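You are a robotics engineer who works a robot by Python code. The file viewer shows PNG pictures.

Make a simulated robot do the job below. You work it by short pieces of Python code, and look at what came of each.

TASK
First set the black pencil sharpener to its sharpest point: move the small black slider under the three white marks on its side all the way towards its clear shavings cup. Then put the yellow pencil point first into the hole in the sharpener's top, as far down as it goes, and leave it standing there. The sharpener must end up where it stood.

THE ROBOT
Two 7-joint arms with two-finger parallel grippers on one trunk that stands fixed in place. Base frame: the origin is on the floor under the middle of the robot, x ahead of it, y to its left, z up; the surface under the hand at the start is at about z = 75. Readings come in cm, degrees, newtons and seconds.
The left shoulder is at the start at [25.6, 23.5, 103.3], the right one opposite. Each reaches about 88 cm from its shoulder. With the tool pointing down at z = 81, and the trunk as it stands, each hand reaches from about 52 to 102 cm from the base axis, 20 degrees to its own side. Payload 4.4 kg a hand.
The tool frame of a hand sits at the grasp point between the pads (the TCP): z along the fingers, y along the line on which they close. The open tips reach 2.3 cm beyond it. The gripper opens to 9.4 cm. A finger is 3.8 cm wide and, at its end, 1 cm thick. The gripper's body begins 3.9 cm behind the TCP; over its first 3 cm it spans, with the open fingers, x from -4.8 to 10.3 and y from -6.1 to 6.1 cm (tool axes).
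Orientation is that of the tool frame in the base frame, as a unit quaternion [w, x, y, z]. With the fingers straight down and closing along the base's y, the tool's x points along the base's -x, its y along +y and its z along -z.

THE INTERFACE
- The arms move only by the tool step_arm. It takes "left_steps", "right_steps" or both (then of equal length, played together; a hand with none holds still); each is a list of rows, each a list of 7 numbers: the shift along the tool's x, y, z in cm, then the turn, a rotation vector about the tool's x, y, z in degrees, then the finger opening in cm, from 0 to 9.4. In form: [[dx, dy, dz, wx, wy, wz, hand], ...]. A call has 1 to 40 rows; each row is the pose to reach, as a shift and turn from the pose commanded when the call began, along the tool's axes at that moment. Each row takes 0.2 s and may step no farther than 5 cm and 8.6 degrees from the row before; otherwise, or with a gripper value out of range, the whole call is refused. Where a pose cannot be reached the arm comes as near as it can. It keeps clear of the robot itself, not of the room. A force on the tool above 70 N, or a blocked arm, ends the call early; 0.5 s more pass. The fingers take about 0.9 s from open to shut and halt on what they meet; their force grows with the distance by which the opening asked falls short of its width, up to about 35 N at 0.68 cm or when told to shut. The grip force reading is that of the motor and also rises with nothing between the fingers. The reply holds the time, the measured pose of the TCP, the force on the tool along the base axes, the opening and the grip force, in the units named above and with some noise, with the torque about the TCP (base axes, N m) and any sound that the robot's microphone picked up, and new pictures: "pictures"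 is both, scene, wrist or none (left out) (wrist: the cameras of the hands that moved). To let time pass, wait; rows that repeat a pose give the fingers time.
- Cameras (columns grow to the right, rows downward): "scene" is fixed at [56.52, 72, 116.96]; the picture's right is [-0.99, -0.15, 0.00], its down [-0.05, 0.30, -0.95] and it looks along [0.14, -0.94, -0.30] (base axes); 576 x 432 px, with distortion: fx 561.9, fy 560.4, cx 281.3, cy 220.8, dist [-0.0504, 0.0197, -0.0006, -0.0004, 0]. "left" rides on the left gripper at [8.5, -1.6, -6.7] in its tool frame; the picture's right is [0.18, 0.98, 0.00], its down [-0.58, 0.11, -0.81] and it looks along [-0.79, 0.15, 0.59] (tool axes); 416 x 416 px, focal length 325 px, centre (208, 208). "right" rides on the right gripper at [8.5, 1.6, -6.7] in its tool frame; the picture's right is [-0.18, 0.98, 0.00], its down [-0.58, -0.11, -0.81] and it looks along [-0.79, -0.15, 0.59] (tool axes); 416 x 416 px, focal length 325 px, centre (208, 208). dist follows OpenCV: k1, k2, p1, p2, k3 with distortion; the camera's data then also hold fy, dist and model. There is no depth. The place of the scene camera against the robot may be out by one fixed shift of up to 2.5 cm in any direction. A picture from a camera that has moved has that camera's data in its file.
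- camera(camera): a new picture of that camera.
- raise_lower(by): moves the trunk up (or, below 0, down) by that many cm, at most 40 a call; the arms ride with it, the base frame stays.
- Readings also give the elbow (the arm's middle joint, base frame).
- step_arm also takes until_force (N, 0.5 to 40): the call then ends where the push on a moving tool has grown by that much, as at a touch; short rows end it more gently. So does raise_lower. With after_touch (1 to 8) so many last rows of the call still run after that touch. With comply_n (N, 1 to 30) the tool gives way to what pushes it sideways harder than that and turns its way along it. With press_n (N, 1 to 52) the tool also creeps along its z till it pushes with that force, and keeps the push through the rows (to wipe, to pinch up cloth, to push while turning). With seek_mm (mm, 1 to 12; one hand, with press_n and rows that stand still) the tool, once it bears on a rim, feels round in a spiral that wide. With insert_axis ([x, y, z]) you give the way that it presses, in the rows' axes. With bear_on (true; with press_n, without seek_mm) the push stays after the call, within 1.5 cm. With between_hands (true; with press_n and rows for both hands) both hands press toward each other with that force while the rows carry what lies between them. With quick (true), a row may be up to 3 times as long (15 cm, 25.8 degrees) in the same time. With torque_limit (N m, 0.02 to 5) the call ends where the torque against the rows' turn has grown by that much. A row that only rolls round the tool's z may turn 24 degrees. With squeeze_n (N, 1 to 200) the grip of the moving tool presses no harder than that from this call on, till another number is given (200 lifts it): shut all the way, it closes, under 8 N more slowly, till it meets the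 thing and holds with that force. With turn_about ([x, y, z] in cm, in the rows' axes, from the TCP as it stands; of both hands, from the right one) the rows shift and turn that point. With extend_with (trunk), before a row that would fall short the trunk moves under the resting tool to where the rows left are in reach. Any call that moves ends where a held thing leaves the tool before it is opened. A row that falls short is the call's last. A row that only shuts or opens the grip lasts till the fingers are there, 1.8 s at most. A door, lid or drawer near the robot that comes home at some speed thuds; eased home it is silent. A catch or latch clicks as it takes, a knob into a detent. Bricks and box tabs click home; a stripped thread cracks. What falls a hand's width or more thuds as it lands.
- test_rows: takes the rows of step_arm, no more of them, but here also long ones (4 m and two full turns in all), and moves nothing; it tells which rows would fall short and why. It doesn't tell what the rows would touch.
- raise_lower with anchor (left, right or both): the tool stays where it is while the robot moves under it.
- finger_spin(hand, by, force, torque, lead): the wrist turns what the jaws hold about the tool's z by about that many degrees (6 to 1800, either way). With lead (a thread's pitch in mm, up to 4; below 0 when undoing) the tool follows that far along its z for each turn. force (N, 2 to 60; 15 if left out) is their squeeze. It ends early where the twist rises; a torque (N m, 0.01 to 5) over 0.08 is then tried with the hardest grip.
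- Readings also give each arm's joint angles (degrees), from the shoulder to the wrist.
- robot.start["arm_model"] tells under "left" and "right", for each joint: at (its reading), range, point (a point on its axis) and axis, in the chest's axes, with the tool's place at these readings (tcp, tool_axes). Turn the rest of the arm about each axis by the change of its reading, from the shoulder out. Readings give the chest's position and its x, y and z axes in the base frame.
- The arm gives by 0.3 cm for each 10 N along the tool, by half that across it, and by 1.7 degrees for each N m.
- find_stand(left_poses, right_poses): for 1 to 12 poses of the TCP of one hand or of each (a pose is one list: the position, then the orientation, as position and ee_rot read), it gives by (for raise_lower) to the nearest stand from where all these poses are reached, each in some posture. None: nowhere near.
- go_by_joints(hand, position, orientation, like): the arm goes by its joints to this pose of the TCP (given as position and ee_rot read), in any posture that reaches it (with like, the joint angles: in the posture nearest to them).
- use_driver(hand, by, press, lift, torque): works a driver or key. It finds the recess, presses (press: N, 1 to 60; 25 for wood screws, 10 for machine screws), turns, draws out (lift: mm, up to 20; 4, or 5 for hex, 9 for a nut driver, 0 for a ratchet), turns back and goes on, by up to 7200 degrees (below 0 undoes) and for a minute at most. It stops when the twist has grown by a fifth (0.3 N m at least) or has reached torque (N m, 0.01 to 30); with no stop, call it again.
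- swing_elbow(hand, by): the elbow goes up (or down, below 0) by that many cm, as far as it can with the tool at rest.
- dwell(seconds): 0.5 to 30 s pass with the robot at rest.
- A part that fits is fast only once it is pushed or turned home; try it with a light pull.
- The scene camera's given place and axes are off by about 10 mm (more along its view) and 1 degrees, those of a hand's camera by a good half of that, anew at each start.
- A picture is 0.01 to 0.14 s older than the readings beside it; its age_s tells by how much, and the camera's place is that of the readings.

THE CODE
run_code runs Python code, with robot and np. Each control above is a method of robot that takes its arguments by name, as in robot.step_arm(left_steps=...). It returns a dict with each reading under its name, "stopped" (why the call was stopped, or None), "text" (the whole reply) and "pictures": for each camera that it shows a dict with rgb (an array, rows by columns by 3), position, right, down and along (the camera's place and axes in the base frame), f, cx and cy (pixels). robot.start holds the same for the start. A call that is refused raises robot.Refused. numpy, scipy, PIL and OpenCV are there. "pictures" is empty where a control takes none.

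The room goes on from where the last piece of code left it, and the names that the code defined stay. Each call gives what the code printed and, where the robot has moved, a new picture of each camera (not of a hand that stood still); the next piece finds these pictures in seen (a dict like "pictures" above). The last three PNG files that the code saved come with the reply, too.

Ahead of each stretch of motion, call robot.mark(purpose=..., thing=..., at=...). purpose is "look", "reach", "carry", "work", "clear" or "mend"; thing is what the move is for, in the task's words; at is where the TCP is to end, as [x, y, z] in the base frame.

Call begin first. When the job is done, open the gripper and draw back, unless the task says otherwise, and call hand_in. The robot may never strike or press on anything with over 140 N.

Request:
begin()

```text
The code runs in /workdir/runs/start0.
t: 0.0
left_position: [58.66, 27.22, 111.35]
left_ee_rot: [0.0, 0.0, 1.0, 0.0]
left_contact_force: [0.1, 0.0, 0.9]
left_moment: [-0.01, 0.01, 0.03]
left_width: 9.44
left_finger_force: 0.1
left_joint angles: [124.6, 91.4, -40.4, 120.9, 119.6, -115.2, 68.5]
left_elbow: [44.84, 54.73, 111.19]
right_position: [59.76, -21.63, 109.08]
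right_ee_rot: [0.0, 0.001, 1.0, -0.001]
right_contact_force: [0.5, 0.0, 0.6]
right_moment: [0.02, 0.01, -0.02]
right_width: 9.38
right_finger_force: 0.0
right_joint angles: [123.4, 80.7, -39.9, 121.9, 116.1, -115.2, 78.0]
right_elbow: [50.71, -51.07, 109.34]
trunk travel left (down, up): [-4.5, 34.4]
chest position: [20.71, 0.09, 103.62]
chest axes: [[0.7347, -0.0001, -0.6784], [0.0002, 1.0, 0.0], [0.6784, -0.0001, 0.7347]]
at 0 s; pictures: scene, right, left
```

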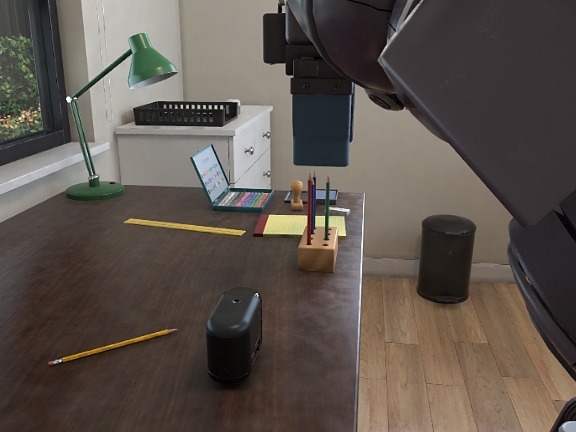

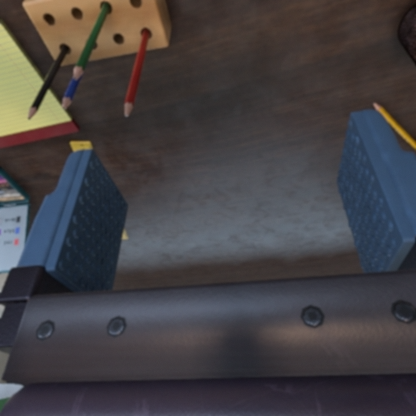

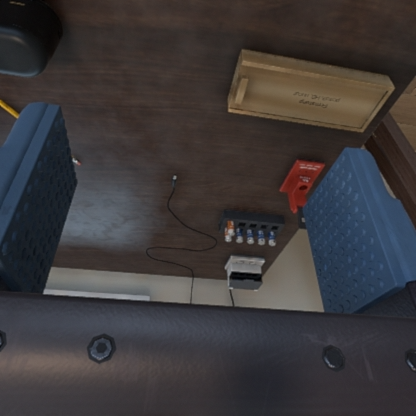

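```python
import cv2
from PIL import Image
from scipy.spatial.transform import Rotation as Rot
S=robot.start
print({k:v for k,v in S.items() if k not in('pictures',)})
for k,p in S['pictures'].items():
    print(k,{a:b for a,b in p.items() if a!='rgb'})
def crop(p,box,name,s=5,gam=1.0):
    x0,y0,x1,y1=box
    im=p['rgb'] if isinstance(p,dict) else p
    im=np.array(im)[y0:y1,x0:x1].astype(np.float32)
    im=255*(np.clip(im,0,255)/255)**gam
    im=cv2.resize(im,None,fx=s,fy=s,interpolation=cv2.INTER_CUBIC)
    Image.fromarray(np.clip(im,0,255).astype(np.uint8)).save(name)
crop(S['pictures']['scene'],(180,270,300,400),'a.png',7,0.6)
crop(S['pictures']['left'],(0,0,140,180),'b.png',5,0.6)
crop(S['pictures']['scene'],(30,300,200,400),'c.png',6,0.8)
```

```text
{'stopped': None, 'text': 't: 0.0\nleft_position: [58.66, 27.22, 111.35]\nleft_ee_rot: [0.0, 0.0, 1.0, 0.0]\nleft_contact_force: [0.1, 0.0, 0.9]\nleft_moment: [-0.01, 0.01, 0.03]\nleft_width: 9.44\nleft_finger_force: 0.1\nleft_joint angles: [124.6, 91.4, -40.4, 120.9, 119.6, -115.2, 68.5]\nleft_elbow: [44.84, 54.73, 111.19]\nright_position: [59.76, -21.63, 109.08]\nright_ee_rot: [0.0, 0.001, 1.0, -0.001]\nright_contact_force: [0.5, 0.0, 0.6]\nright_moment: [0.02, 0.01, -0.02]\nright_width: 9.38\nright_finger_force: 0.0\nright_joint angles: [123.4, 80.7, -39.9, 121.9, 116.1, -115.2, 78.0]\nright_elbow: [50.71, -51.07, 109.34]\ntrunk travel left (down, up): [-4.5, 34.4]\nchest position: [20.71, 0.09, 103.62]\nchest axes: [[0.7347, -0.0001, -0.6784], [0.0002, 1.0, 0.0], [0.6784, -0.0001, 0.7347]]', 't': 0.0, 'left_position': [58.66, 27.22, 111.35], 'left_ee_rot': [0.0, 0.0, 1.0, 0.0], 'left_contact_force': [0.1, 0.0, 0.9], 'left_moment': [-0.01, 0.01, 0.03], 'left_width': 9.44, 'left_finger_force': 0.1, 'left_joint angles':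 [124.6, 91.4, -40.4, 120.9, 119.6, -115.2, 68.5], 'left_elbow': [44.84, 54.73, 111.19], 'right_position': [59.76, -21.63, 109.08], 'right_ee_rot': [0.0, 0.001, 1.0, -0.001], 'right_contact_force': [0.5, 0.0, 0.6], 'right_moment': [0.02, 0.01, -0.02], 'right_width': 9.38, 'right_finger_force': 0.0, 'right_joint angles': [123.4, 80.7, -39.9, 121.9, 116.1, -115.2, 78.0], 'right_elbow': [50.71, -51.07, 109.34], 'trunk travel left (down, up)': [-4.5, 34.4], 'chest position': [20.71, 0.09, 103.62], 'chest axes': [[0.7347, -0.0001, -0.6784], [0.0002, 1.0, 0.0], [0.6784, -0.0001, 0.7347]], 'arm_model': {'left': {'at': [124.55, 91.44, -40.39, 120.92, 119.64, -115.17, 68.49], 'range': [[-66.0, 170.0], [-23.0, 147.0], [-147.0, 147.0], [2.0, 144.0], [-164.0, 164.0], [-115.0, 115.0], [-172.0, 172.0]], 'point': [[2.0, 17.08, 0.0], [3.8, 23.47, 3.27], [6.31, 33.28, 8.12], [12.43, 54.74, 22.23], [12.68, 47.05, 30.79], [11.62, 27.27, 43.43], [15.35, 27.27, 39.39]], 'axis': [[0.0, -0.9553, -0.2955], [-0.5672, -0.2434, 0.7868], [-0.2236, -0.874, -0.4315], [0.9713, -0.1626, -0.1738], [0.0448, 0.842, -0.5376], [-0.6835, -0.3667, -0.6312], [-0.6785, 0.0001, 0.7346]], 'slides': [False, False, False, False, False, False, False], 'tcp': [22.61, 27.27, 31.53], 'tool_axes': [[-0.7346, 0.0, -0.6785], [0.0001, 1.0, 0.0], [0.6785, -0.0001, -0.7346]]}, 'right': {'at': [123.44, 80.68, -39.86, 121.86, 116.14, -115.17, 77.95], 'range': [[-66.0, 170.0], [-23.0, 147.0], [-147.0, 147.0], [2.0, 144.0], [-164.0, 164.0], [-115.0, 115.0], [-172.0, 172.0]], 'point': [[2.0, -17.08, 0.0], [3.82, -23.48, 3.24], [8.01, -32.26, 8.85], [17.94, -51.0, 24.57], [17.39, -42.39, 32.17], [13.87, -21.58, 42.53], [17.6, -21.58, 38.49]], 'axis': [[0.0, -0.9553, 0.2955], [0.5511, -0.2466, -0.7972], [0.3725, -0.7822, 0.4995], [-0.9264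, -0.2812, 0.2505], [-0.1495, 0.8851, 0.4407], [0.7185, -0.2089, 0.6634], [0.6784, 0.0, -0.7347]], 'slides': [False, False, False, False, False, False, False], 'tcp': [24.86, -21.59, 30.63], 'tool_axes': [[-0.7347, 0.0003, -0.6784], [0.0002, 1.0, 0.0001], [0.6784, 0.0, -0.7347]]}}}
scene {'position': array([ 56.52,  72.  , 116.96]), 'right': array([-0.9886, -0.1508,  0.    ]), 'down': array([-0.0459,  0.3012, -0.9524]), 'along': array([ 0.1436, -0.9416, -0.3047]), 'f': 561.9, 'cx': 281.3, 'cy': 220.8, 'fy': 560.4, 'dist': array([-0.0504,  0.0197, -0.0006, -0.0004,  0.    ]), 'model': 'radial', 'age_s': 0.113}
right {'position': array([ 51.11, -20.1 , 115.9 ]), 'right': array([1.842e-01, 9.829e-01, 6.000e-04]), 'down': array([ 0.5809, -0.1092,  0.8066]), 'along': array([ 0.7929, -0.1482, -0.591 ]), 'f': 324.9, 'cx': 208.0, 'cy': 208.0, 'age_s': 0.119}
left {'position': array([ 50.1 ,  25.75, 117.97]), 'right': array([-1.838e-01,  9.829e-01,  1.000e-04]), 'down': array([0.5809, 0.1084, 0.8067]), 'along': array([ 0.793 ,  0.1483, -0.5909]), 'f': 324.9, 'cx': 208.0, 'cy': 208.0, 'age_s': 0.108}
at 0 s; pictures: a.png, b.png, c.png
```

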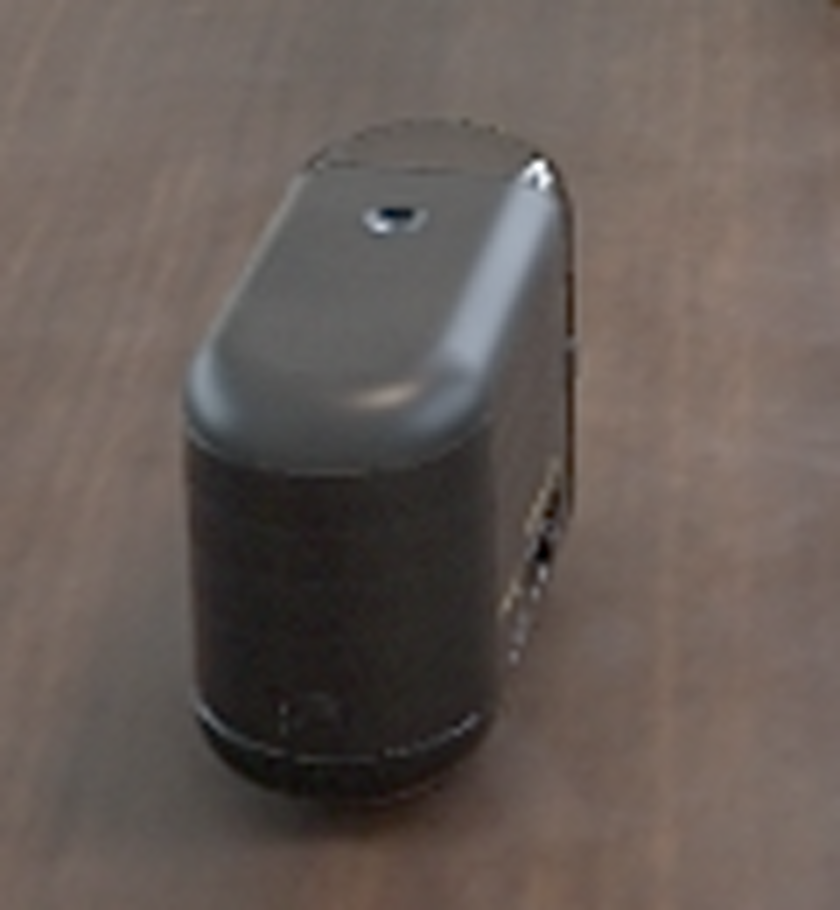

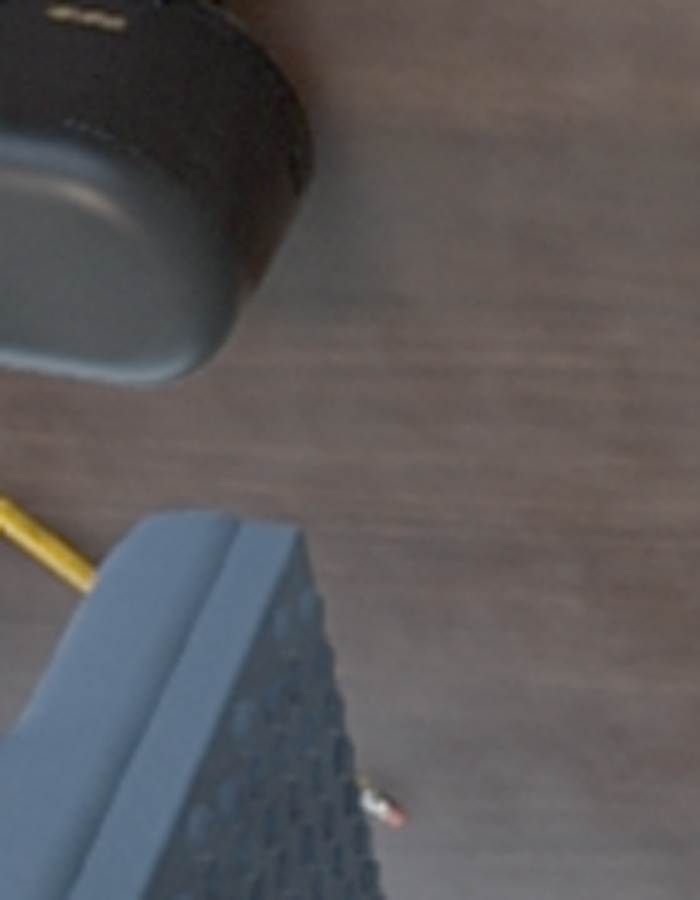

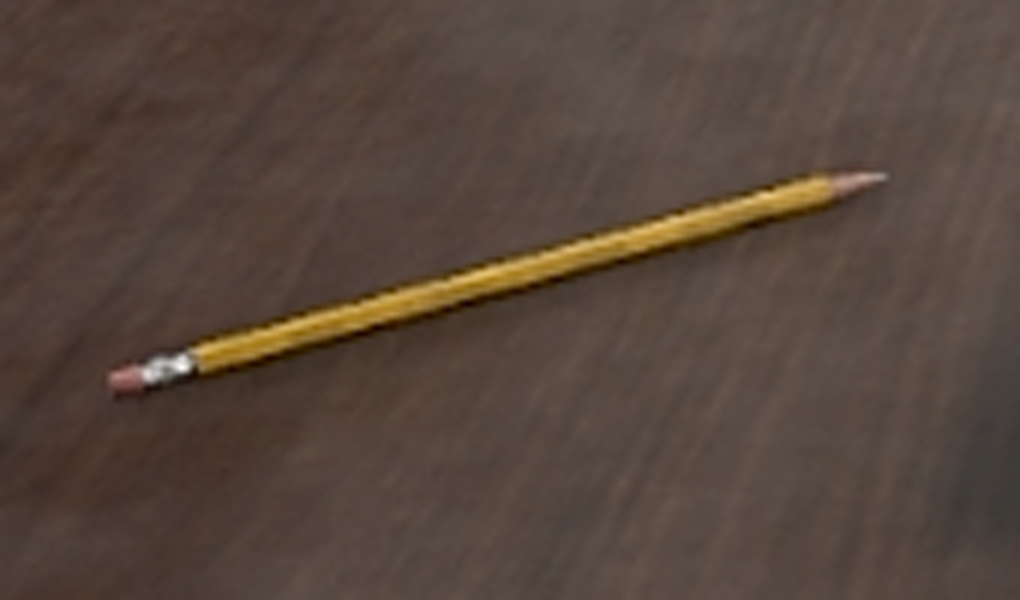

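```python
np.set_printoptions(precision=2,suppress=True)
def camR(p):
    M=np.array([p['right'],p['down'],p['along']],float).T
    U,_,Vt=np.linalg.svd(M); return U@Vt
def Kof(p): return np.array([[p['f'],0,p['cx']],[0,p.get('fy',p['f']),p['cy']],[0,0,1.]])
def ray(p,u,v):
    d=np.array(p.get('dist',np.zeros(5)),float)
    xy=cv2.undistortPoints(np.array([[[u,v]]],float),Kof(p),d)[0,0]
    r=camR(p)@np.array([xy[0],xy[1],1]); return np.array(p['position'],float),r/np.linalg.norm(r)
def onz(p,u,v,z):
    o,r=ray(p,u,v); return o+r*(z-o[2])/r[2]
def proj(p,P):
    P=np.atleast_2d(np.array(P,float))
    Q=(P-np.array(p['position']))@camR(p)
    d=np.array(p.get('dist',np.zeros(5)),float)
    uv,_=cv2.projectPoints(Q,np.zeros(3),np.zeros(3),Kof(p),d)
    return uv[:,0].squeeze()
def tri(*rs):
    A=np.zeros((3,3));b=np.zeros(3)
    for o,r in rs:
        M=np.eye(3)-np.outer(r,r);A+=M;b+=M@o
    P=np.linalg.solve(A,b)
    return P,[round(float(np.linalg.norm(np.cross(P-o,r))),2) for o,r in rs]
sc,l0,r0=S['pictures']['scene'],S['pictures']['left'],S['pictures']['right']
print('tip',tri(ray(sc,177.5,329),ray(r0,374,103)))
print('eraser',tri(ray(sc,47.8,363.2),ray(l0,80,163.5)))
for n,uv in dict(tip=(177.5,329),er=(47.8,363.2)).items(): print(n,onz(sc,*uv,75.4))
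print('base near',onz(sc,229,384,75.5))
for z in (84,86,88,90): print(z,'hole',onz(sc,236,300.5,z),'far',onz(sc,242,287,z))
print('edge',onz(sc,358,430,75),onz(sc,364,194,75))
def avgcam(name,n=8):
    ps=[robot.camera(camera=name)['pictures'][name] for i in range(n)]
    p=dict(ps[-1]); p['rgb']=np.mean([np.array(q['rgb'],float) for q in ps],0)
    for k in('position','right','down','along'): p[k]=np.mean([q[k] for q in ps],0)
    return p
sc0=avgcam('scene');l0=avgcam('left');r0=avgcam('right')
crop(sc0,(195,275,285,395),'a.png',9,0.55)
crop(l0,(0,0,80,90),'b.png',10,0.55)
crop(r0,(340,0,416,160),'c.png',6,0.55)
```

```text
tip (array([84.13, -1.54, 75.12]), [0.36, 0.36])
eraser (array([98.89,  9.99, 74.41]), [0.01, 0.01])
tip [83.53 -0.64 75.4 ]
er [97.89 11.44 75.4 ]
base near [72.34 12.36 75.5 ]
84 hole [72.75  5.65 84.  ] far [72.9   1.28 84.  ]
86 hole [71.77  9.67 86.  ] far [71.9   5.58 86.  ]
88 hole [70.78 13.7  88.  ] far [70.91  9.87 88.  ]
90 hole [69.8  17.73 90.  ] far [69.92 14.16 90.  ]
edge [55.9  18.29 75.  ] [ 56.54 -86.41  75.  ]
at 0 s; pictures: a.png, b.png, c.png
```

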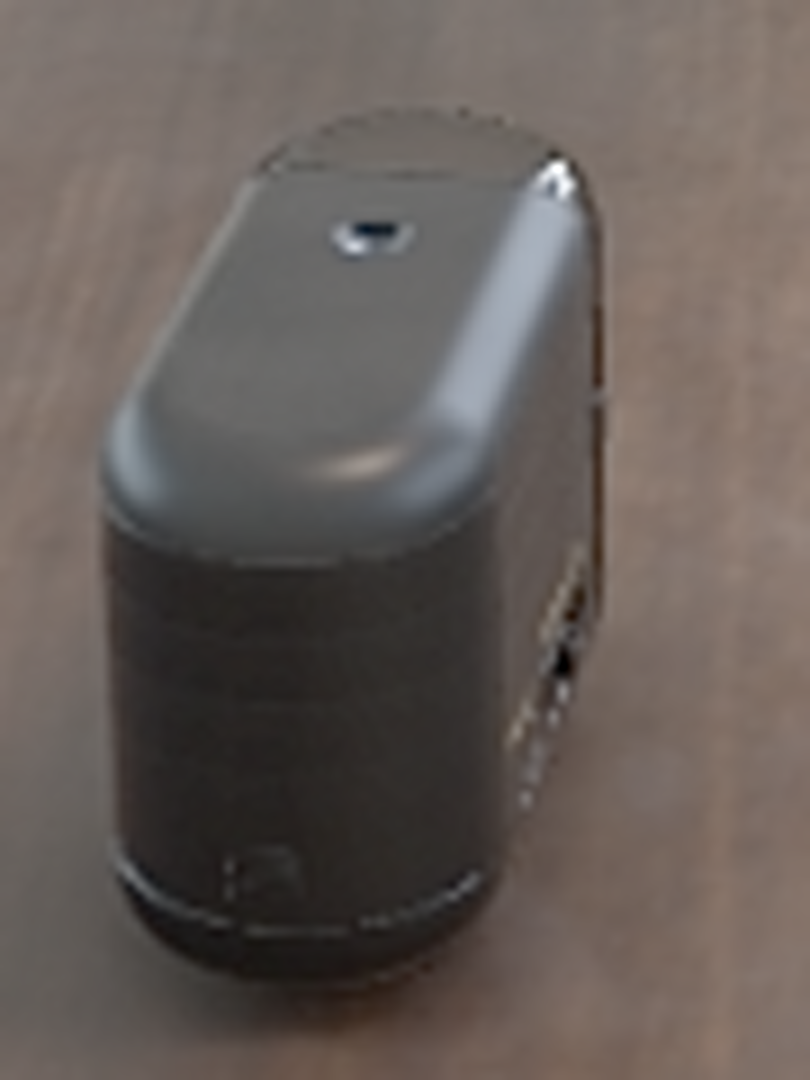

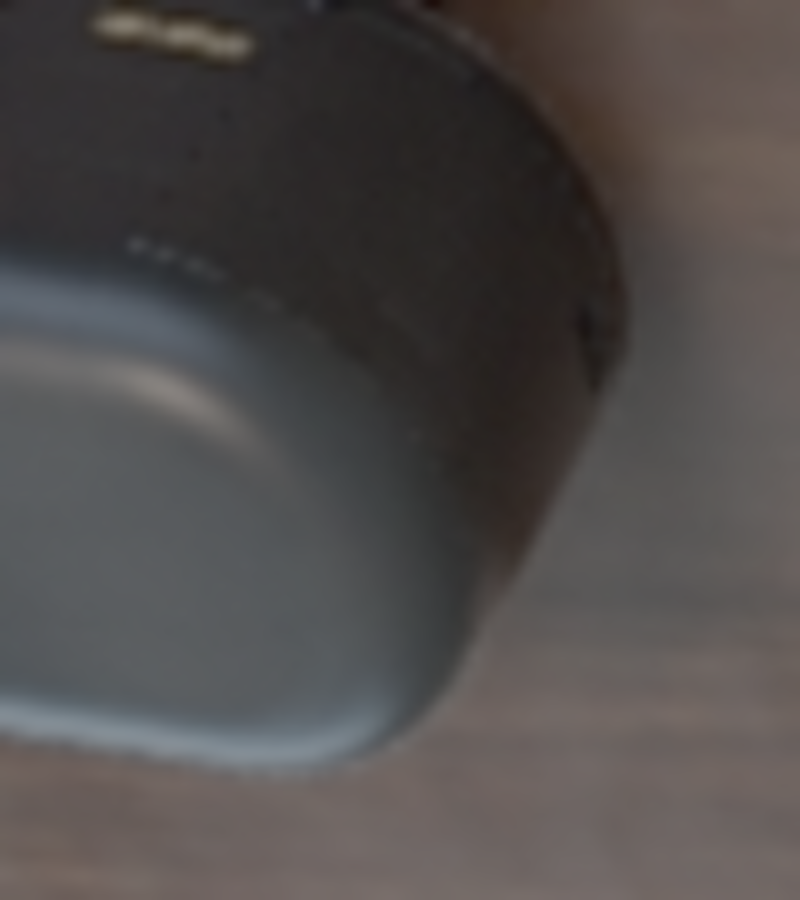

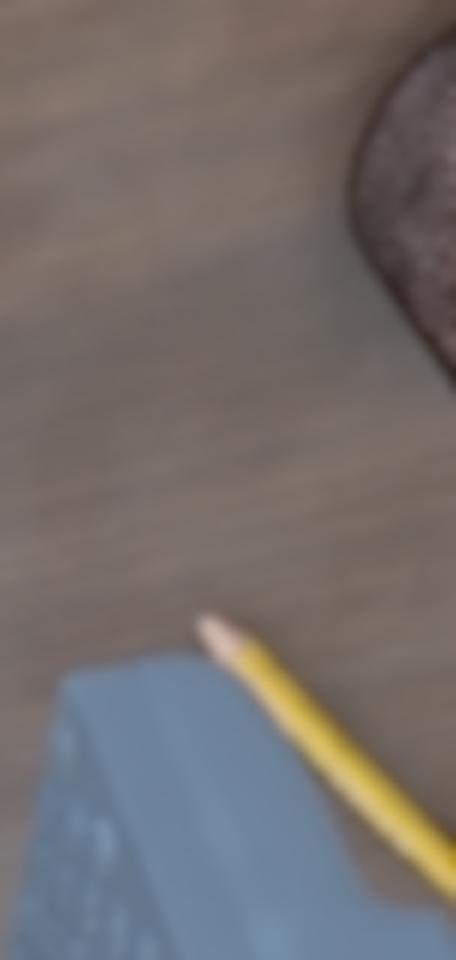

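```python
from scipy.optimize import least_squares
from scipy.spatial import ConvexHull
def model(q,z0=75.0,n=60):
    cx,cy,yaw,L,W,H,rt=q[:7]
    a=np.array([-np.sin(yaw),np.cos(yaw)]);b=np.array([np.cos(yaw),np.sin(yaw)])
    pts=[]
    lev=[(z0+0.1,W/2-0.3),(z0+1.0,W/2)]+[(z0+H-rt+rt*np.sin(t),W/2-rt+rt*np.cos(t)) for t in np.linspace(0,np.pi/2,8)]
    for z,r in lev:
        for t in np.linspace(0,2*np.pi,n,endpoint=False)+0.001:
            c=np.array([cx,cy])+a*np.sign(np.sin(t))*(L-W)/2
            xy=c+r*(np.cos(t)*b+np.sin(t)*a); pts.append([*xy,z])
    return np.array(pts)
def hd(uv,pts):
    h=ConvexHull(uv); return (pts@h.equations[:,:2].T+h.equations[:,2]).max(1)
ps=np.array([(420,108),(330,125),(258,172),(180,300),(115,410),(103,480),(108,700),(114,870),(180,955),(300,985),(420,955),(500,870),(602,600),(604,400),(600,230),(540,140)])/9+np.array([195,275])-0.5
pl=np.array([(430,10),(540,110),(610,230),(628,320),(560,490),(480,640),(420,725),(280,775),(100,750),(5,735)])/10-0.5
pr=np.array([(440,35),(380,100),(348,190),(365,260),(450,390)])/6+np.array([340,0])-0.5
def sh(p,d): 
    q=dict(p);q['position']=np.array(p['position'])+d;return q
def res(q):
    M=model(q); s2=sh(sc0,q[7:10])
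    r=[hd(proj(s2,M),ps),hd(proj(l0,M),pl),hd(proj(r0,M),pr),q[7:10]*1.0]
    return np.concatenate(r)
f=least_squares(res,[72,7,0,14,6.4,10,1,0,0,0]);print(f.x,np.degrees(f.x[2]),f.fun)
q0=f.x; s2=sh(sc0,q0[7:10])
print('hole',onz(s2,195+373/9-.5,275+235/9-.5,75+q0[5]))
def onplane(p,u,v,P,n):
    o,r=ray(p,u,v);return o+r*((np.array(P)-o)@n)/(r@n)
n=np.array([np.cos(q0[2]),np.sin(q0[2]),0]);P=np.array([q0[0],q0[1],75])-n*q0[4]/2
for nm,uv in dict(slider=(565,660),gold=(520,728),mk1=(548,630),mk2=(578,560)).items():
    print(nm,onplane(s2,195+uv[0]/9-.5,275+uv[1]/9-.5,P,n))
print('gold L',onplane(l0,17,3,P,n))
print('pencil',onz(s2,177.5,329,75.4),onz(r0,373,102.5,75.4),onz(s2,47.8,363.2,75.4),onz(l0,80,163.5,75.4))
crop(sc0,(250,0,420,180),'a.png',5,0.6)
```

```text
[72.99  5.    0.05 12.73  6.12  8.72  2.23  0.12 -1.33 -0.49] 2.7993531729691825 [ 0.34 -0.47 -1.1  -0.71  0.44 -0.2   0.24  1.41  0.85  0.58 -0.82 -2.2
  0.43  0.76  1.23  1.51  1.55  0.65  0.54  0.52 -1.26 -1.28 -0.6   0.46
 -0.14 -0.5  -2.95 -1.71  0.17  0.72  1.46  0.12 -1.33 -0.49]
hole [72.77  4.78 83.72]
slider [69.92  5.07 77.02]
gold [69.71  9.39 78.46]
mk1 [69.84  6.68 78.46]
mk2 [70.    3.6  77.89]
gold L [69.81  7.39 77.4 ]
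pencil [83.33 -1.12 75.4 ] [84.25 -1.75 75.4 ] [97.53 10.82 75.4 ] [97.79 10.35 75.4 ]
at 0 s; pictures: a.png
```

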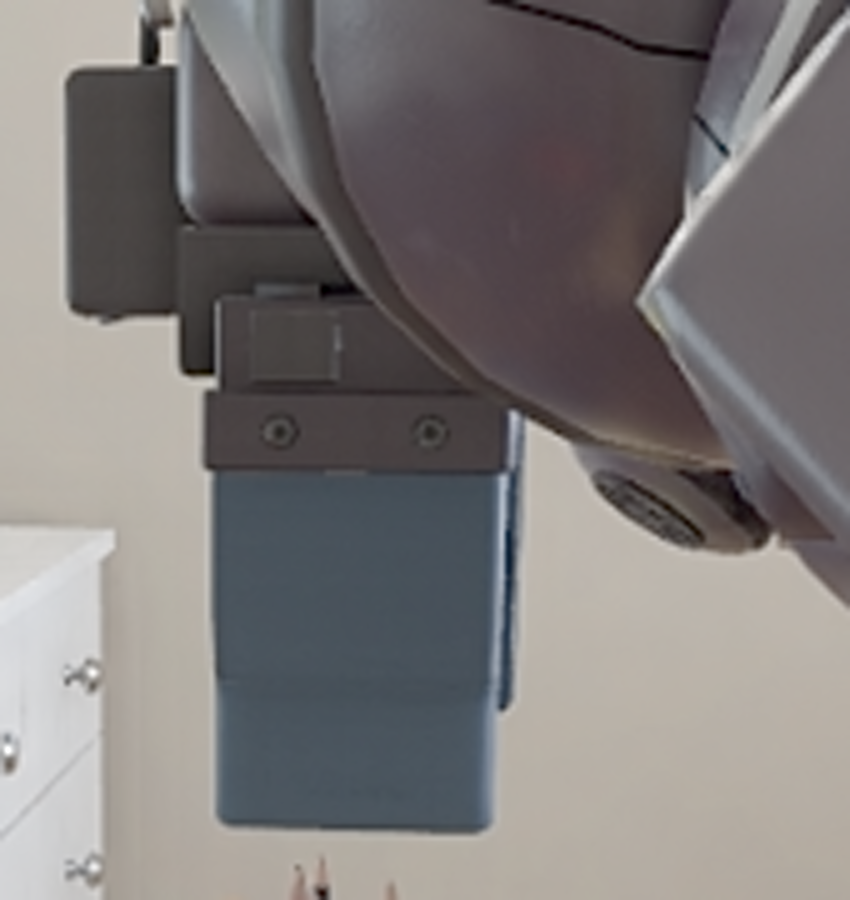

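```python
from scipy.spatial.transform import Slerp
from scipy.interpolate import PchipInterpolator, CubicSpline
r=robot.camera(camera='right'); print({k:v for k,v in r.items() if k!='pictures'})
print(r0['position'],l0['position'])
def q2R(q): return Rot.from_quat([q[1],q[2],q[3],q[0]])
def R2q(R): x,y,z,w=R.as_quat(); return [w,x,y,z]
DOWN=q2R([0,0,1,0])
def ori(yaw,pitch,roll=0): # pitch: fingers swing forward from straight down
    return Rot.from_euler('z',yaw,degrees=True)*Rot.from_euler('y',-pitch,degrees=True)*DOWN*Rot.from_euler('z',roll,degrees=True)
cmd={h:[np.array(S[h+'_position'],float),q2R(S[h+'_ee_rot']),9.4] for h in('left','right')}
def torows(h,poses):
    p0,R0,_=cmd[h]
    return [[*map(float,R0.inv().apply(p-p0)),*map(float,(R0.inv()*R).as_rotvec(degrees=True)),float(np.clip(w,0,9.4))] for p,R,w in poses]
def path(h,way,v=3.0,wv=6.0,nmin=2,ease=True):
    P=[cmd[h][0]]+[np.array(w[0],float) for w in way];Rs=[cmd[h][1]]+[w[1] for w in way];W=[cmd[h][2]]+[w[2] for w in way]
    d=[max(np.linalg.norm(P[i+1]-P[i])/v,np.degrees((Rs[i].inv()*Rs[i+1]).magnitude())/wv,1e-3) for i in range(len(way))]
    s=np.r_[0,np.cumsum(d)]; n=max(nmin,int(np.ceil(s[-1]*(1.25 if ease else 1))))
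    t=np.arange(1,n+1)/n
    if ease:
        a=0.2;t=np.where(t<a,t*t/(2*a),np.where(t>1-a,1-a-(1-t)**2/(2*a),t-a/2))/(1-a)
    t=np.clip(t*s[-1],0,s[-1])
    fp=PchipInterpolator(s,np.array(P));fr=Slerp(s,Rot.concatenate(Rs))
    return [(fp(x),fr(x),np.interp(x,s,W)) for x in t]
def show(r,hs=('left','right')):
    print('t',r['t'],'stopped',r['stopped'])
    for h in hs: print(h,r[h+'_position'],r[h+'_ee_rot'],'F',r[h+'_contact_force'],'M',r[h+'_moment'],'w',r[h+'_width'],r[h+'_finger_force'],'j',r[h+'_joint angles'],'el',r[h+'_elbow'])
    for l in r['text'].split('\n'):
        if not l.startswith(('left_','right_','t:','chest','trunk')) or 'mean' in l: print('  >',l)
def run(left=None,right=None,**kw):
    global last
    a={}
    if left is not None:a['left_steps']=torows('left',left)
    if right is not None:a['right_steps']=torows('right',right)
    r=robot.step_arm(**a,**kw); last=r
    for h,ps in(('left',left),('right',right)):
        if ps is None: continue
        if r['stopped'] or 'press_n' in kw or 'comply_n' in kw: cmd[h]=[np.array(r[h+'_position'],float),q2R(r[h+'_ee_rot']),ps[-1][2]]
        else: cmd[h]=[np.array(ps[-1][0]),ps[-1][1],ps[-1][2]]
    show(r,[h for h,ps in(('left',left),('right',right)) if ps is not None]); return r
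print('holder',onz(s2,298,270,75),onz(s2,334,272,75),tri(ray(s2,309.5,173),ray(r0,126.5,117)))
pa=path('right',[([63.5,4.5,81],ori(3,15),3.5)])
print(len(pa),robot.test_rows(right_steps=torows('right',pa))['text'])
for x,y,pt in((93.5,6.3,0),(95,7.7,0),(93.5,6.3,8)):
    print(x,y,pt,robot.test_rows(left_steps=torows('left',[(np.array([x,y,77.5]),ori(41,pt),3)]))['text'])
for yaw in(-60,-30,0,30):
    print(yaw,robot.test_rows(left_steps=torows('left',[(np.array([73,4.5,98]),ori(yaw,90),3),(np.array([73,4.5,92]),ori(yaw,90),3)]))['text'])
```

```text
{'stopped': None, 'text': 'taken', 'taken': ''}
[ 51.11 -20.1  115.9 ] [ 50.1   25.75 117.97]
holder [ 68.4  -27.53  75.  ] [ 61.57 -27.57  75.  ] (array([ 66.89, -30.02,  93.51]), [0.18, 0.18])
17 every row is in reach
93.5 6.3 0 every row is in reach
95 7.7 0 every row is in reach
93.5 6.3 8 every row is in reach
-60 every row is in reach
-30 every row is in reach
0 every row is in reach
30 every row is in reach
at 0 s; pictures: scene
```

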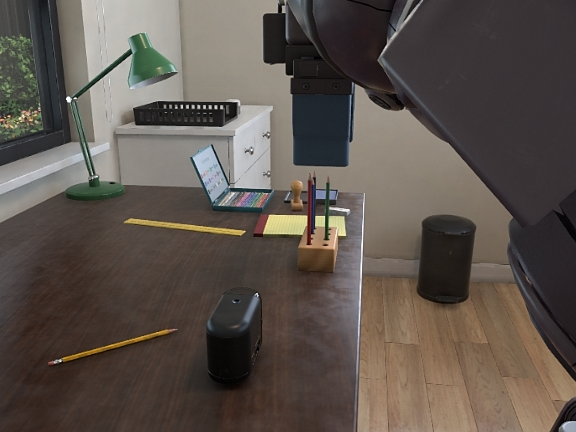

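```python
robot.mark(purpose="reach",thing="slider on the pencil sharpener",at=[67.2,4.5,78.2])
r=run(right=path('right',[([62.3,1.5,89],ori(2.5,12),6.0)],v=3.5))
rA=avgcam('right');sA=avgcam('scene',3)
crop(rA['rgb'][::-1,::-1],(0,0,416,416),'a.png',2.5,0.6)
```

```text
t 2.6 stopped None
right [62.05, 1.62, 89.13] [0.104, -0.022, 0.994, 0.002] F [0.3, 0.3, 0.3] M [0.0, -0.03, -0.02] w 6.1 0.1 j [123.9, 47.1, -70.0, 120.0, 78.4, -96.2, 96.7] el [61.98, -32.95, 102.32]
  > right joints allow a turn about the tool's z of: [80.0, -270.0]
at 3 s; pictures: scene, right, a.png
```

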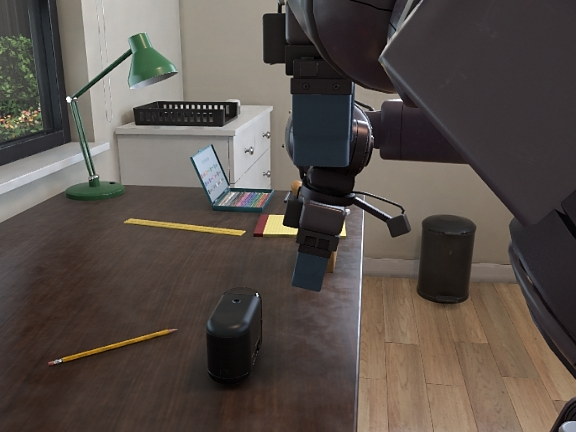

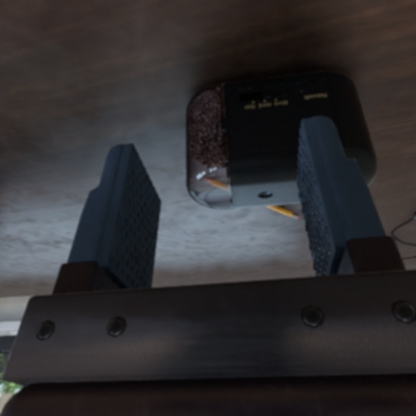

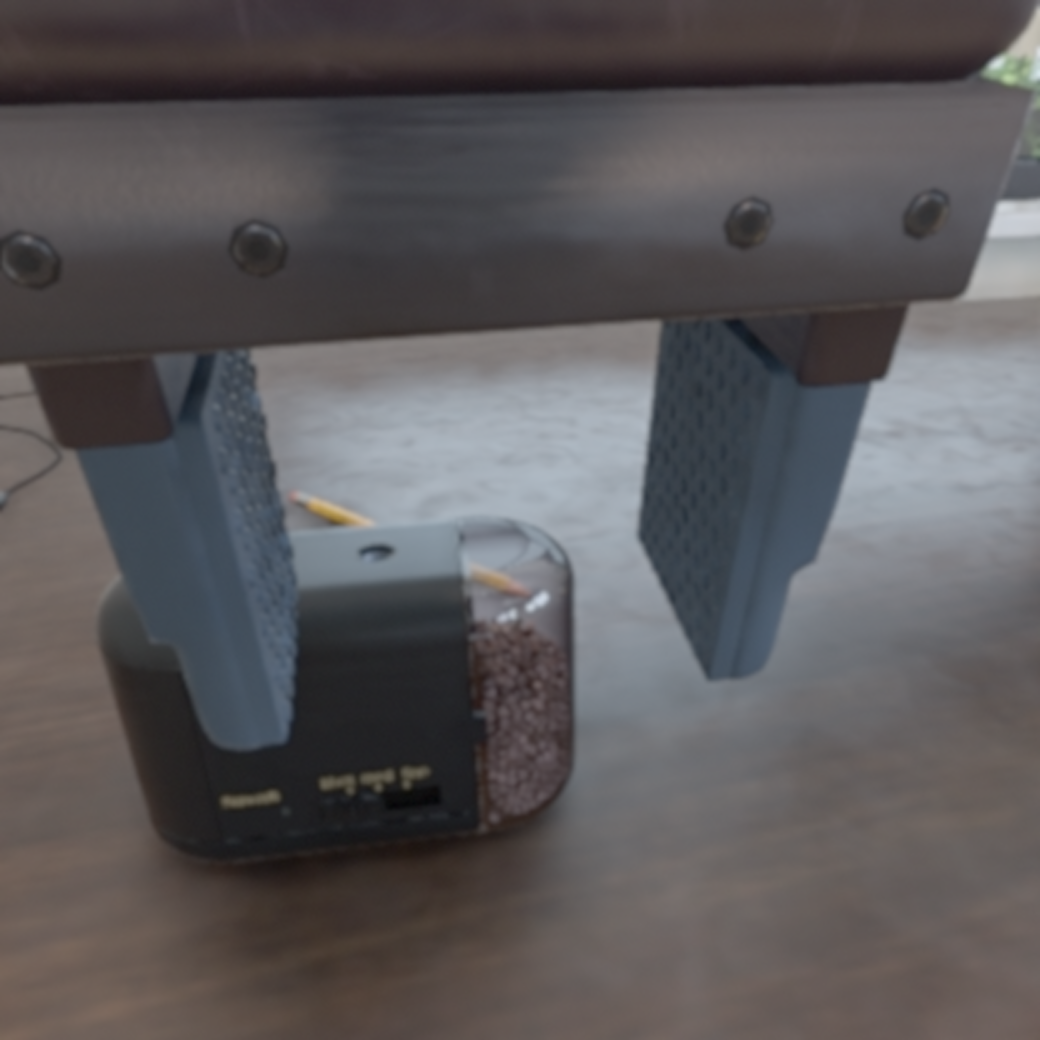

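```python
rA=avgcam('right',20)
def cropn(p,box,name,s=8,lo=0,hi=80,flip=True,gam=0.8):
    x0,y0,x1,y1=box
    im=np.array(p['rgb'],np.float32)[y0:y1,x0:x1]
    im=cv2.resize(im,None,fx=s,fy=s,interpolation=cv2.INTER_CUBIC)
    im=(255*np.clip((im-lo)/(hi-lo),0,1)**gam).astype(np.uint8)
    if flip: im=im[::-1,::-1]
    im=np.ascontiguousarray(im)
    st=10 if s>=5 else 20
    for x in range(x0,x1):
        if x%st==0:
            X=int(((x1-1-x) if flip else (x-x0))*s+s/2);cv2.line(im,(X,0),(X,8),(0,255,0),1);cv2.putText(im,str(x),(X-12,20),0,0.4,(0,255,0),1)
    for y in range(y0,y1):
        if y%st==0:
            Y=int(((y1-1-y) if flip else (y-y0))*s+s/2);cv2.line(im,(0,Y),(8,Y),(0,255,0),1);cv2.putText(im,str(y),(10,Y+4),0,0.4,(0,255,0),1)
    Image.fromarray(im).save(name)
    return (lambda X,Y:(x1-X/s-.5,y1-Y/s-.5)) if flip else (lambda X,Y:(x0+X/s-.5,y0+Y/s-.5))
fa=cropn(rA,(215,60,340,125),'a.png',9,0,70)
fb=cropn(sA,(270,80,480,300),'b.png',4,0,200,False)
fc=cropn(rA,(180,160,310,230),'c.png',8,0,200)
print(rA['position'])
AM=S['arm_model']
def fk(h,j,r):
    m=AM[h];C=np.array(r['chest axes']).T;c=np.array(r['chest position'])
    R=np.eye(3);t=np.zeros(3);pts=[]
    for i in range(7):
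        p=np.array(m['point'][i]);a=np.array(m['axis'][i]);pts.append(R@p+t)
        Ri=Rot.from_rotvec(a*np.radians(j[i]-m['at'][i])).as_matrix()
        t=t+R@(p-Ri@p);R=R@Ri
    return np.array(pts)@C.T+c, C@(R@np.array(m['tcp'])+t)+c, C@R@np.array(m['tool_axes']).T
print(fk('right',last['right_joint angles'],last)); print(last['text'])
```

```text
[52.3   2.72 94.01]
(array([[ 22.05, -17.12, 102.27],
       [ 25.59, -23.52, 103.44],
       [ 36.17, -27.25, 103.01],
       [ 61.92, -33.02, 102.24],
       [ 63.04, -21.61, 103.15],
       [ 58.79,   1.43, 105.07],
       [ 59.92,   1.48,  99.69]]), array([62.11,  1.57, 89.22]), array([[-0.98, -0.05,  0.2 ],
       [-0.04,  1.  ,  0.01],
       [-0.2 , -0.  , -0.98]]))
t: 2.6
left_position: [58.61, 27.23, 111.4]
left_ee_rot: [0.001, 0.0, 1.0, 0.0]
left_contact_force: [-0.1, 0.9, 0.1]
left_moment: [-0.02, -0.02, -0.01]
left_width: 9.44
left_finger_force: 0.1
left_joint angles: [124.4, 91.4, -40.4, 120.9, 119.6, -115.1, 68.4]
left_elbow: [44.72, 54.66, 111.5]
right_position: [62.05, 1.62, 89.13]
right_ee_rot: [0.104, -0.022, 0.994, 0.002]
right_contact_force: [0.3, 0.3, 0.3]
right_moment: [0.0, -0.03, -0.02]
right_width: 6.1
right_finger_force: 0.1
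right_joint angles: [123.9, 47.1, -70.0, 120.0, 78.4, -96.2, 96.7]
right_elbow: [61.98, -32.95, 102.32]
right joints allow a turn about the tool's z of: [80.0, -270.0]
trunk travel left (down, up): [-4.5, 34.4]
chest position: [20.58, -0.04, 103.62]
chest axes: [[0.7364, 0.0, -0.6766], [0.0, 1.0, 0.0], [0.6766, 0.0, 0.7364]]
at 3 s; pictures: a.png, b.png, c.png
```

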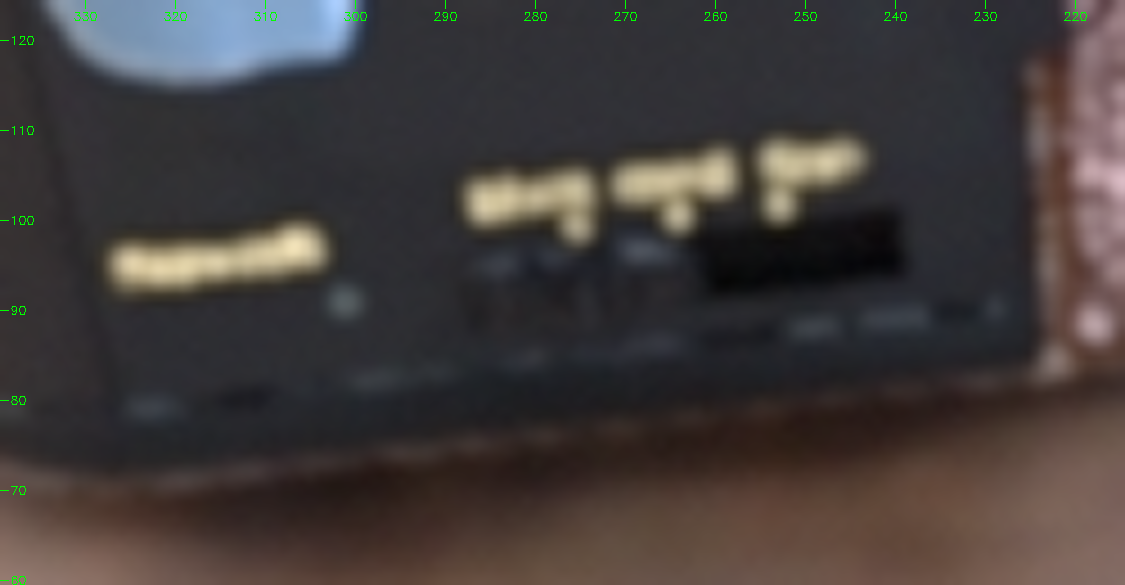

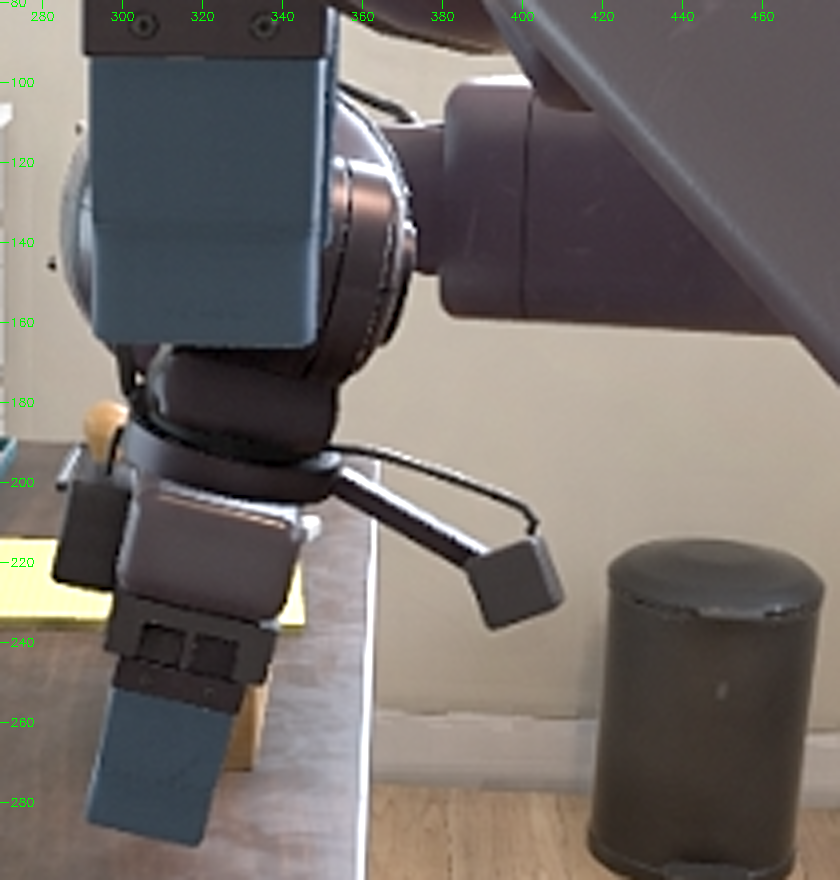

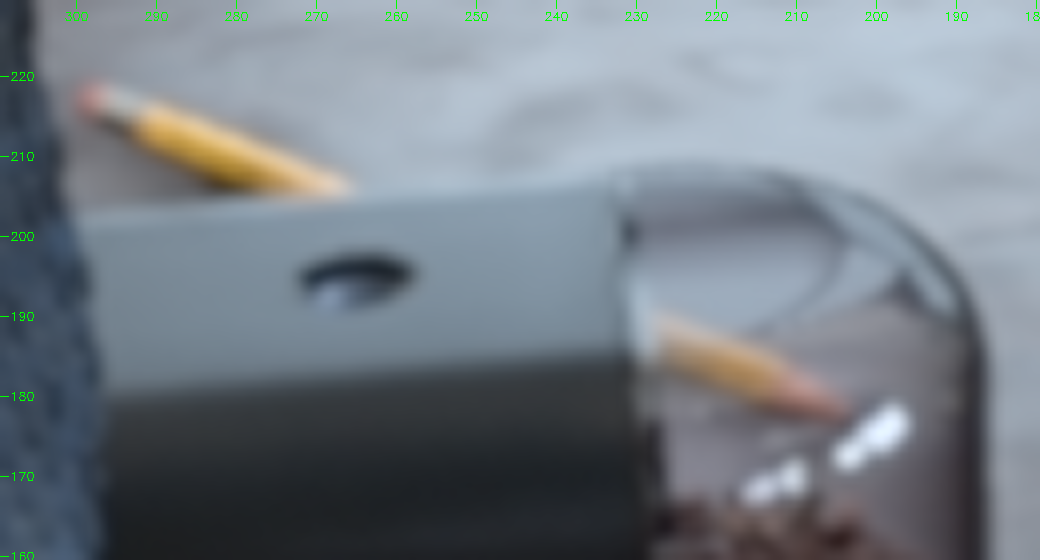

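```python
print('hole',tri(ray(rA,265,194.3),ray(s2,195+373/9-.5,275+235/9-.5)))
print('gold',tri(ray(rA,*fa(215,257)),ray(l0,17,3)))
print('eraser',tri(ray(rA,299.5,217.3),ray(l0,80,163.5),ray(s2,47.8,363.2)))
print('tip',tri(ray(rA,202,177.5),ray(r0,373,102.5),ray(s2,177.5,329)))
for nm,XY in dict(sl_l=(470,300),sl_r=(700,262),slot_r=(903,242),slot_t=(800,217),slot_b=(800,285),d1=(577,228),d2=(678,216),d3=(780,205),gold=(215,257),b1=(200,480),b2=(1000,378),seam1=(150,405),seam2=(900,317)).items():
    print(nm,onplane(rA,*fa(*XY),P,n), onz(rA,*fa(*XY),75.2) if nm[0]=='b' else '')
sho=np.array([25.59,-23.52,103.44])
def circle(w,ang):
    d=w-sho;D=np.linalg.norm(d);d/=D;a,b=37.6,34.7
    x=(a*a-b*b+D*D)/(2*D);rr=np.sqrt(a*a-x*x)
    e1=np.cross(d,[0,0,1]);e1/=np.linalg.norm(e1);e2=np.cross(e1,d)
    return sho+x*d+rr*(np.cos(np.radians(ang))*e1+np.sin(np.radians(ang))*e2)
for ang in(-4,10,20,25,30): print(ang,circle(np.array([58.8,1.4,105.07]),ang),circle(np.array([63.9,4.3,94.2]),ang))
```

```text
hole (array([72.93,  4.32, 83.64]), [0.14, 0.14])
gold (array([69.16,  8.  , 78.89]), [0.07, 0.07])
eraser (array([97.6 , 10.62, 75.59]), [0.24, 0.2, 0.28])
tip (array([83.87, -1.71, 75.36]), [0.14, 0.33, 0.44])
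sl_l [69.86  6.4  77.61] 
sl_r [69.94  4.66 77.62] 
slot_r [70.02  3.1  77.49] 
slot_t [69.98  3.86 77.9 ] 
slot_b [69.98  3.93 77.22] 
d1 [69.9   5.53 78.14] 
d2 [69.94  4.77 78.1 ] 
d3 [69.98  4.   78.05] 
gold [69.77  8.14 78.42] 
b1 [69.75  8.62 76.27] [70.8   8.97 75.2 ]
b2 [70.05  2.44 75.91] [70.75  2.43 75.2 ]
seam1 [69.74  8.84 77.1 ] 
seam2 [70.02  3.18 76.73] 
-4 [ 61.95 -33.05 102.3 ] [ 61.94 -30.26  96.56]
10 [ 61.49 -32.91 109.47] [ 62.75 -29.25 102.98]
20 [ 60.54 -31.97 114.44] [ 62.74 -27.76 107.43]
25 [ 59.87 -31.23 116.82] [ 62.55 -26.79 109.55]
30 [ 59.09 -30.34 119.1 ] [ 62.23 -25.68 111.59]
at 3 s; pictures: none, as the robot has not moved
```

```python
robot.mark(purpose="reach",thing="slider on the pencil sharpener",at=[67.4,5.5,78.8])
r=robot.swing_elbow(hand='right',by=13);show(r,['right']);last=r
pa=path('right',[([65.0,5.5,80.0],ori(2.8,15),4.0)],v=3)
print(len(pa),robot.test_rows(right_steps=torows('right',pa))['text'])
```

```text
t 4.1 stopped None
right [62.05, 1.69, 89.05] [0.104, -0.022, 0.994, 0.003] F [0.0, 0.1, -0.8] M [0.0, -0.03, -0.04] w 6.1 0.1 j [146.2, 49.8, -95.7, 120.4, 87.7, -74.7, 99.5] el [60.44, -31.91, 114.33]
5 every row is in reach
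at 4 s; pictures: scene
```

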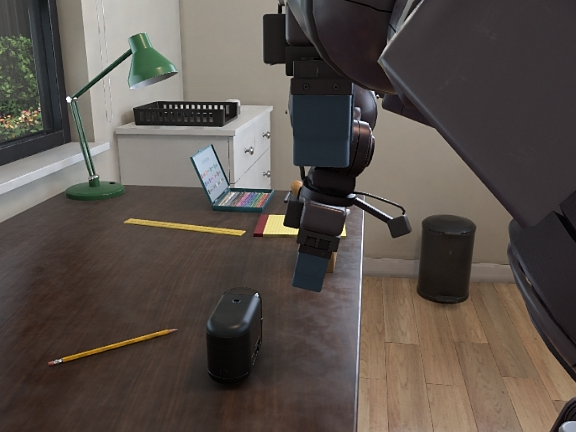

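```python
r=run(right=path('right',[([65.0,5.5,80.0],ori(2.8,15),4.0)],v=2.0))
rB=avgcam('right',20);sB=avgcam('scene',8)
fa=cropn(rB,(100,60,340,220),'a.png',5,0,90)
fb=cropn(sB,(190,260,330,400),'b.png',7,0,160,False)
```

```text
t 5.9 stopped None
right [64.79, 5.62, 80.26] [0.129, -0.025, 0.991, 0.004] F [-0.9, 0.5, -0.2] M [0.03, 0.02, 0.03] w 4.11 0.1 j [138.8, 40.2, -100.3, 111.1, 75.8, -70.3, 102.0] el [62.74, -26.69, 108.82]
  > right joints allow a turn about the tool's z of: [70.0, -270.0]
at 6 s; pictures: scene, right, a.png, b.png
```

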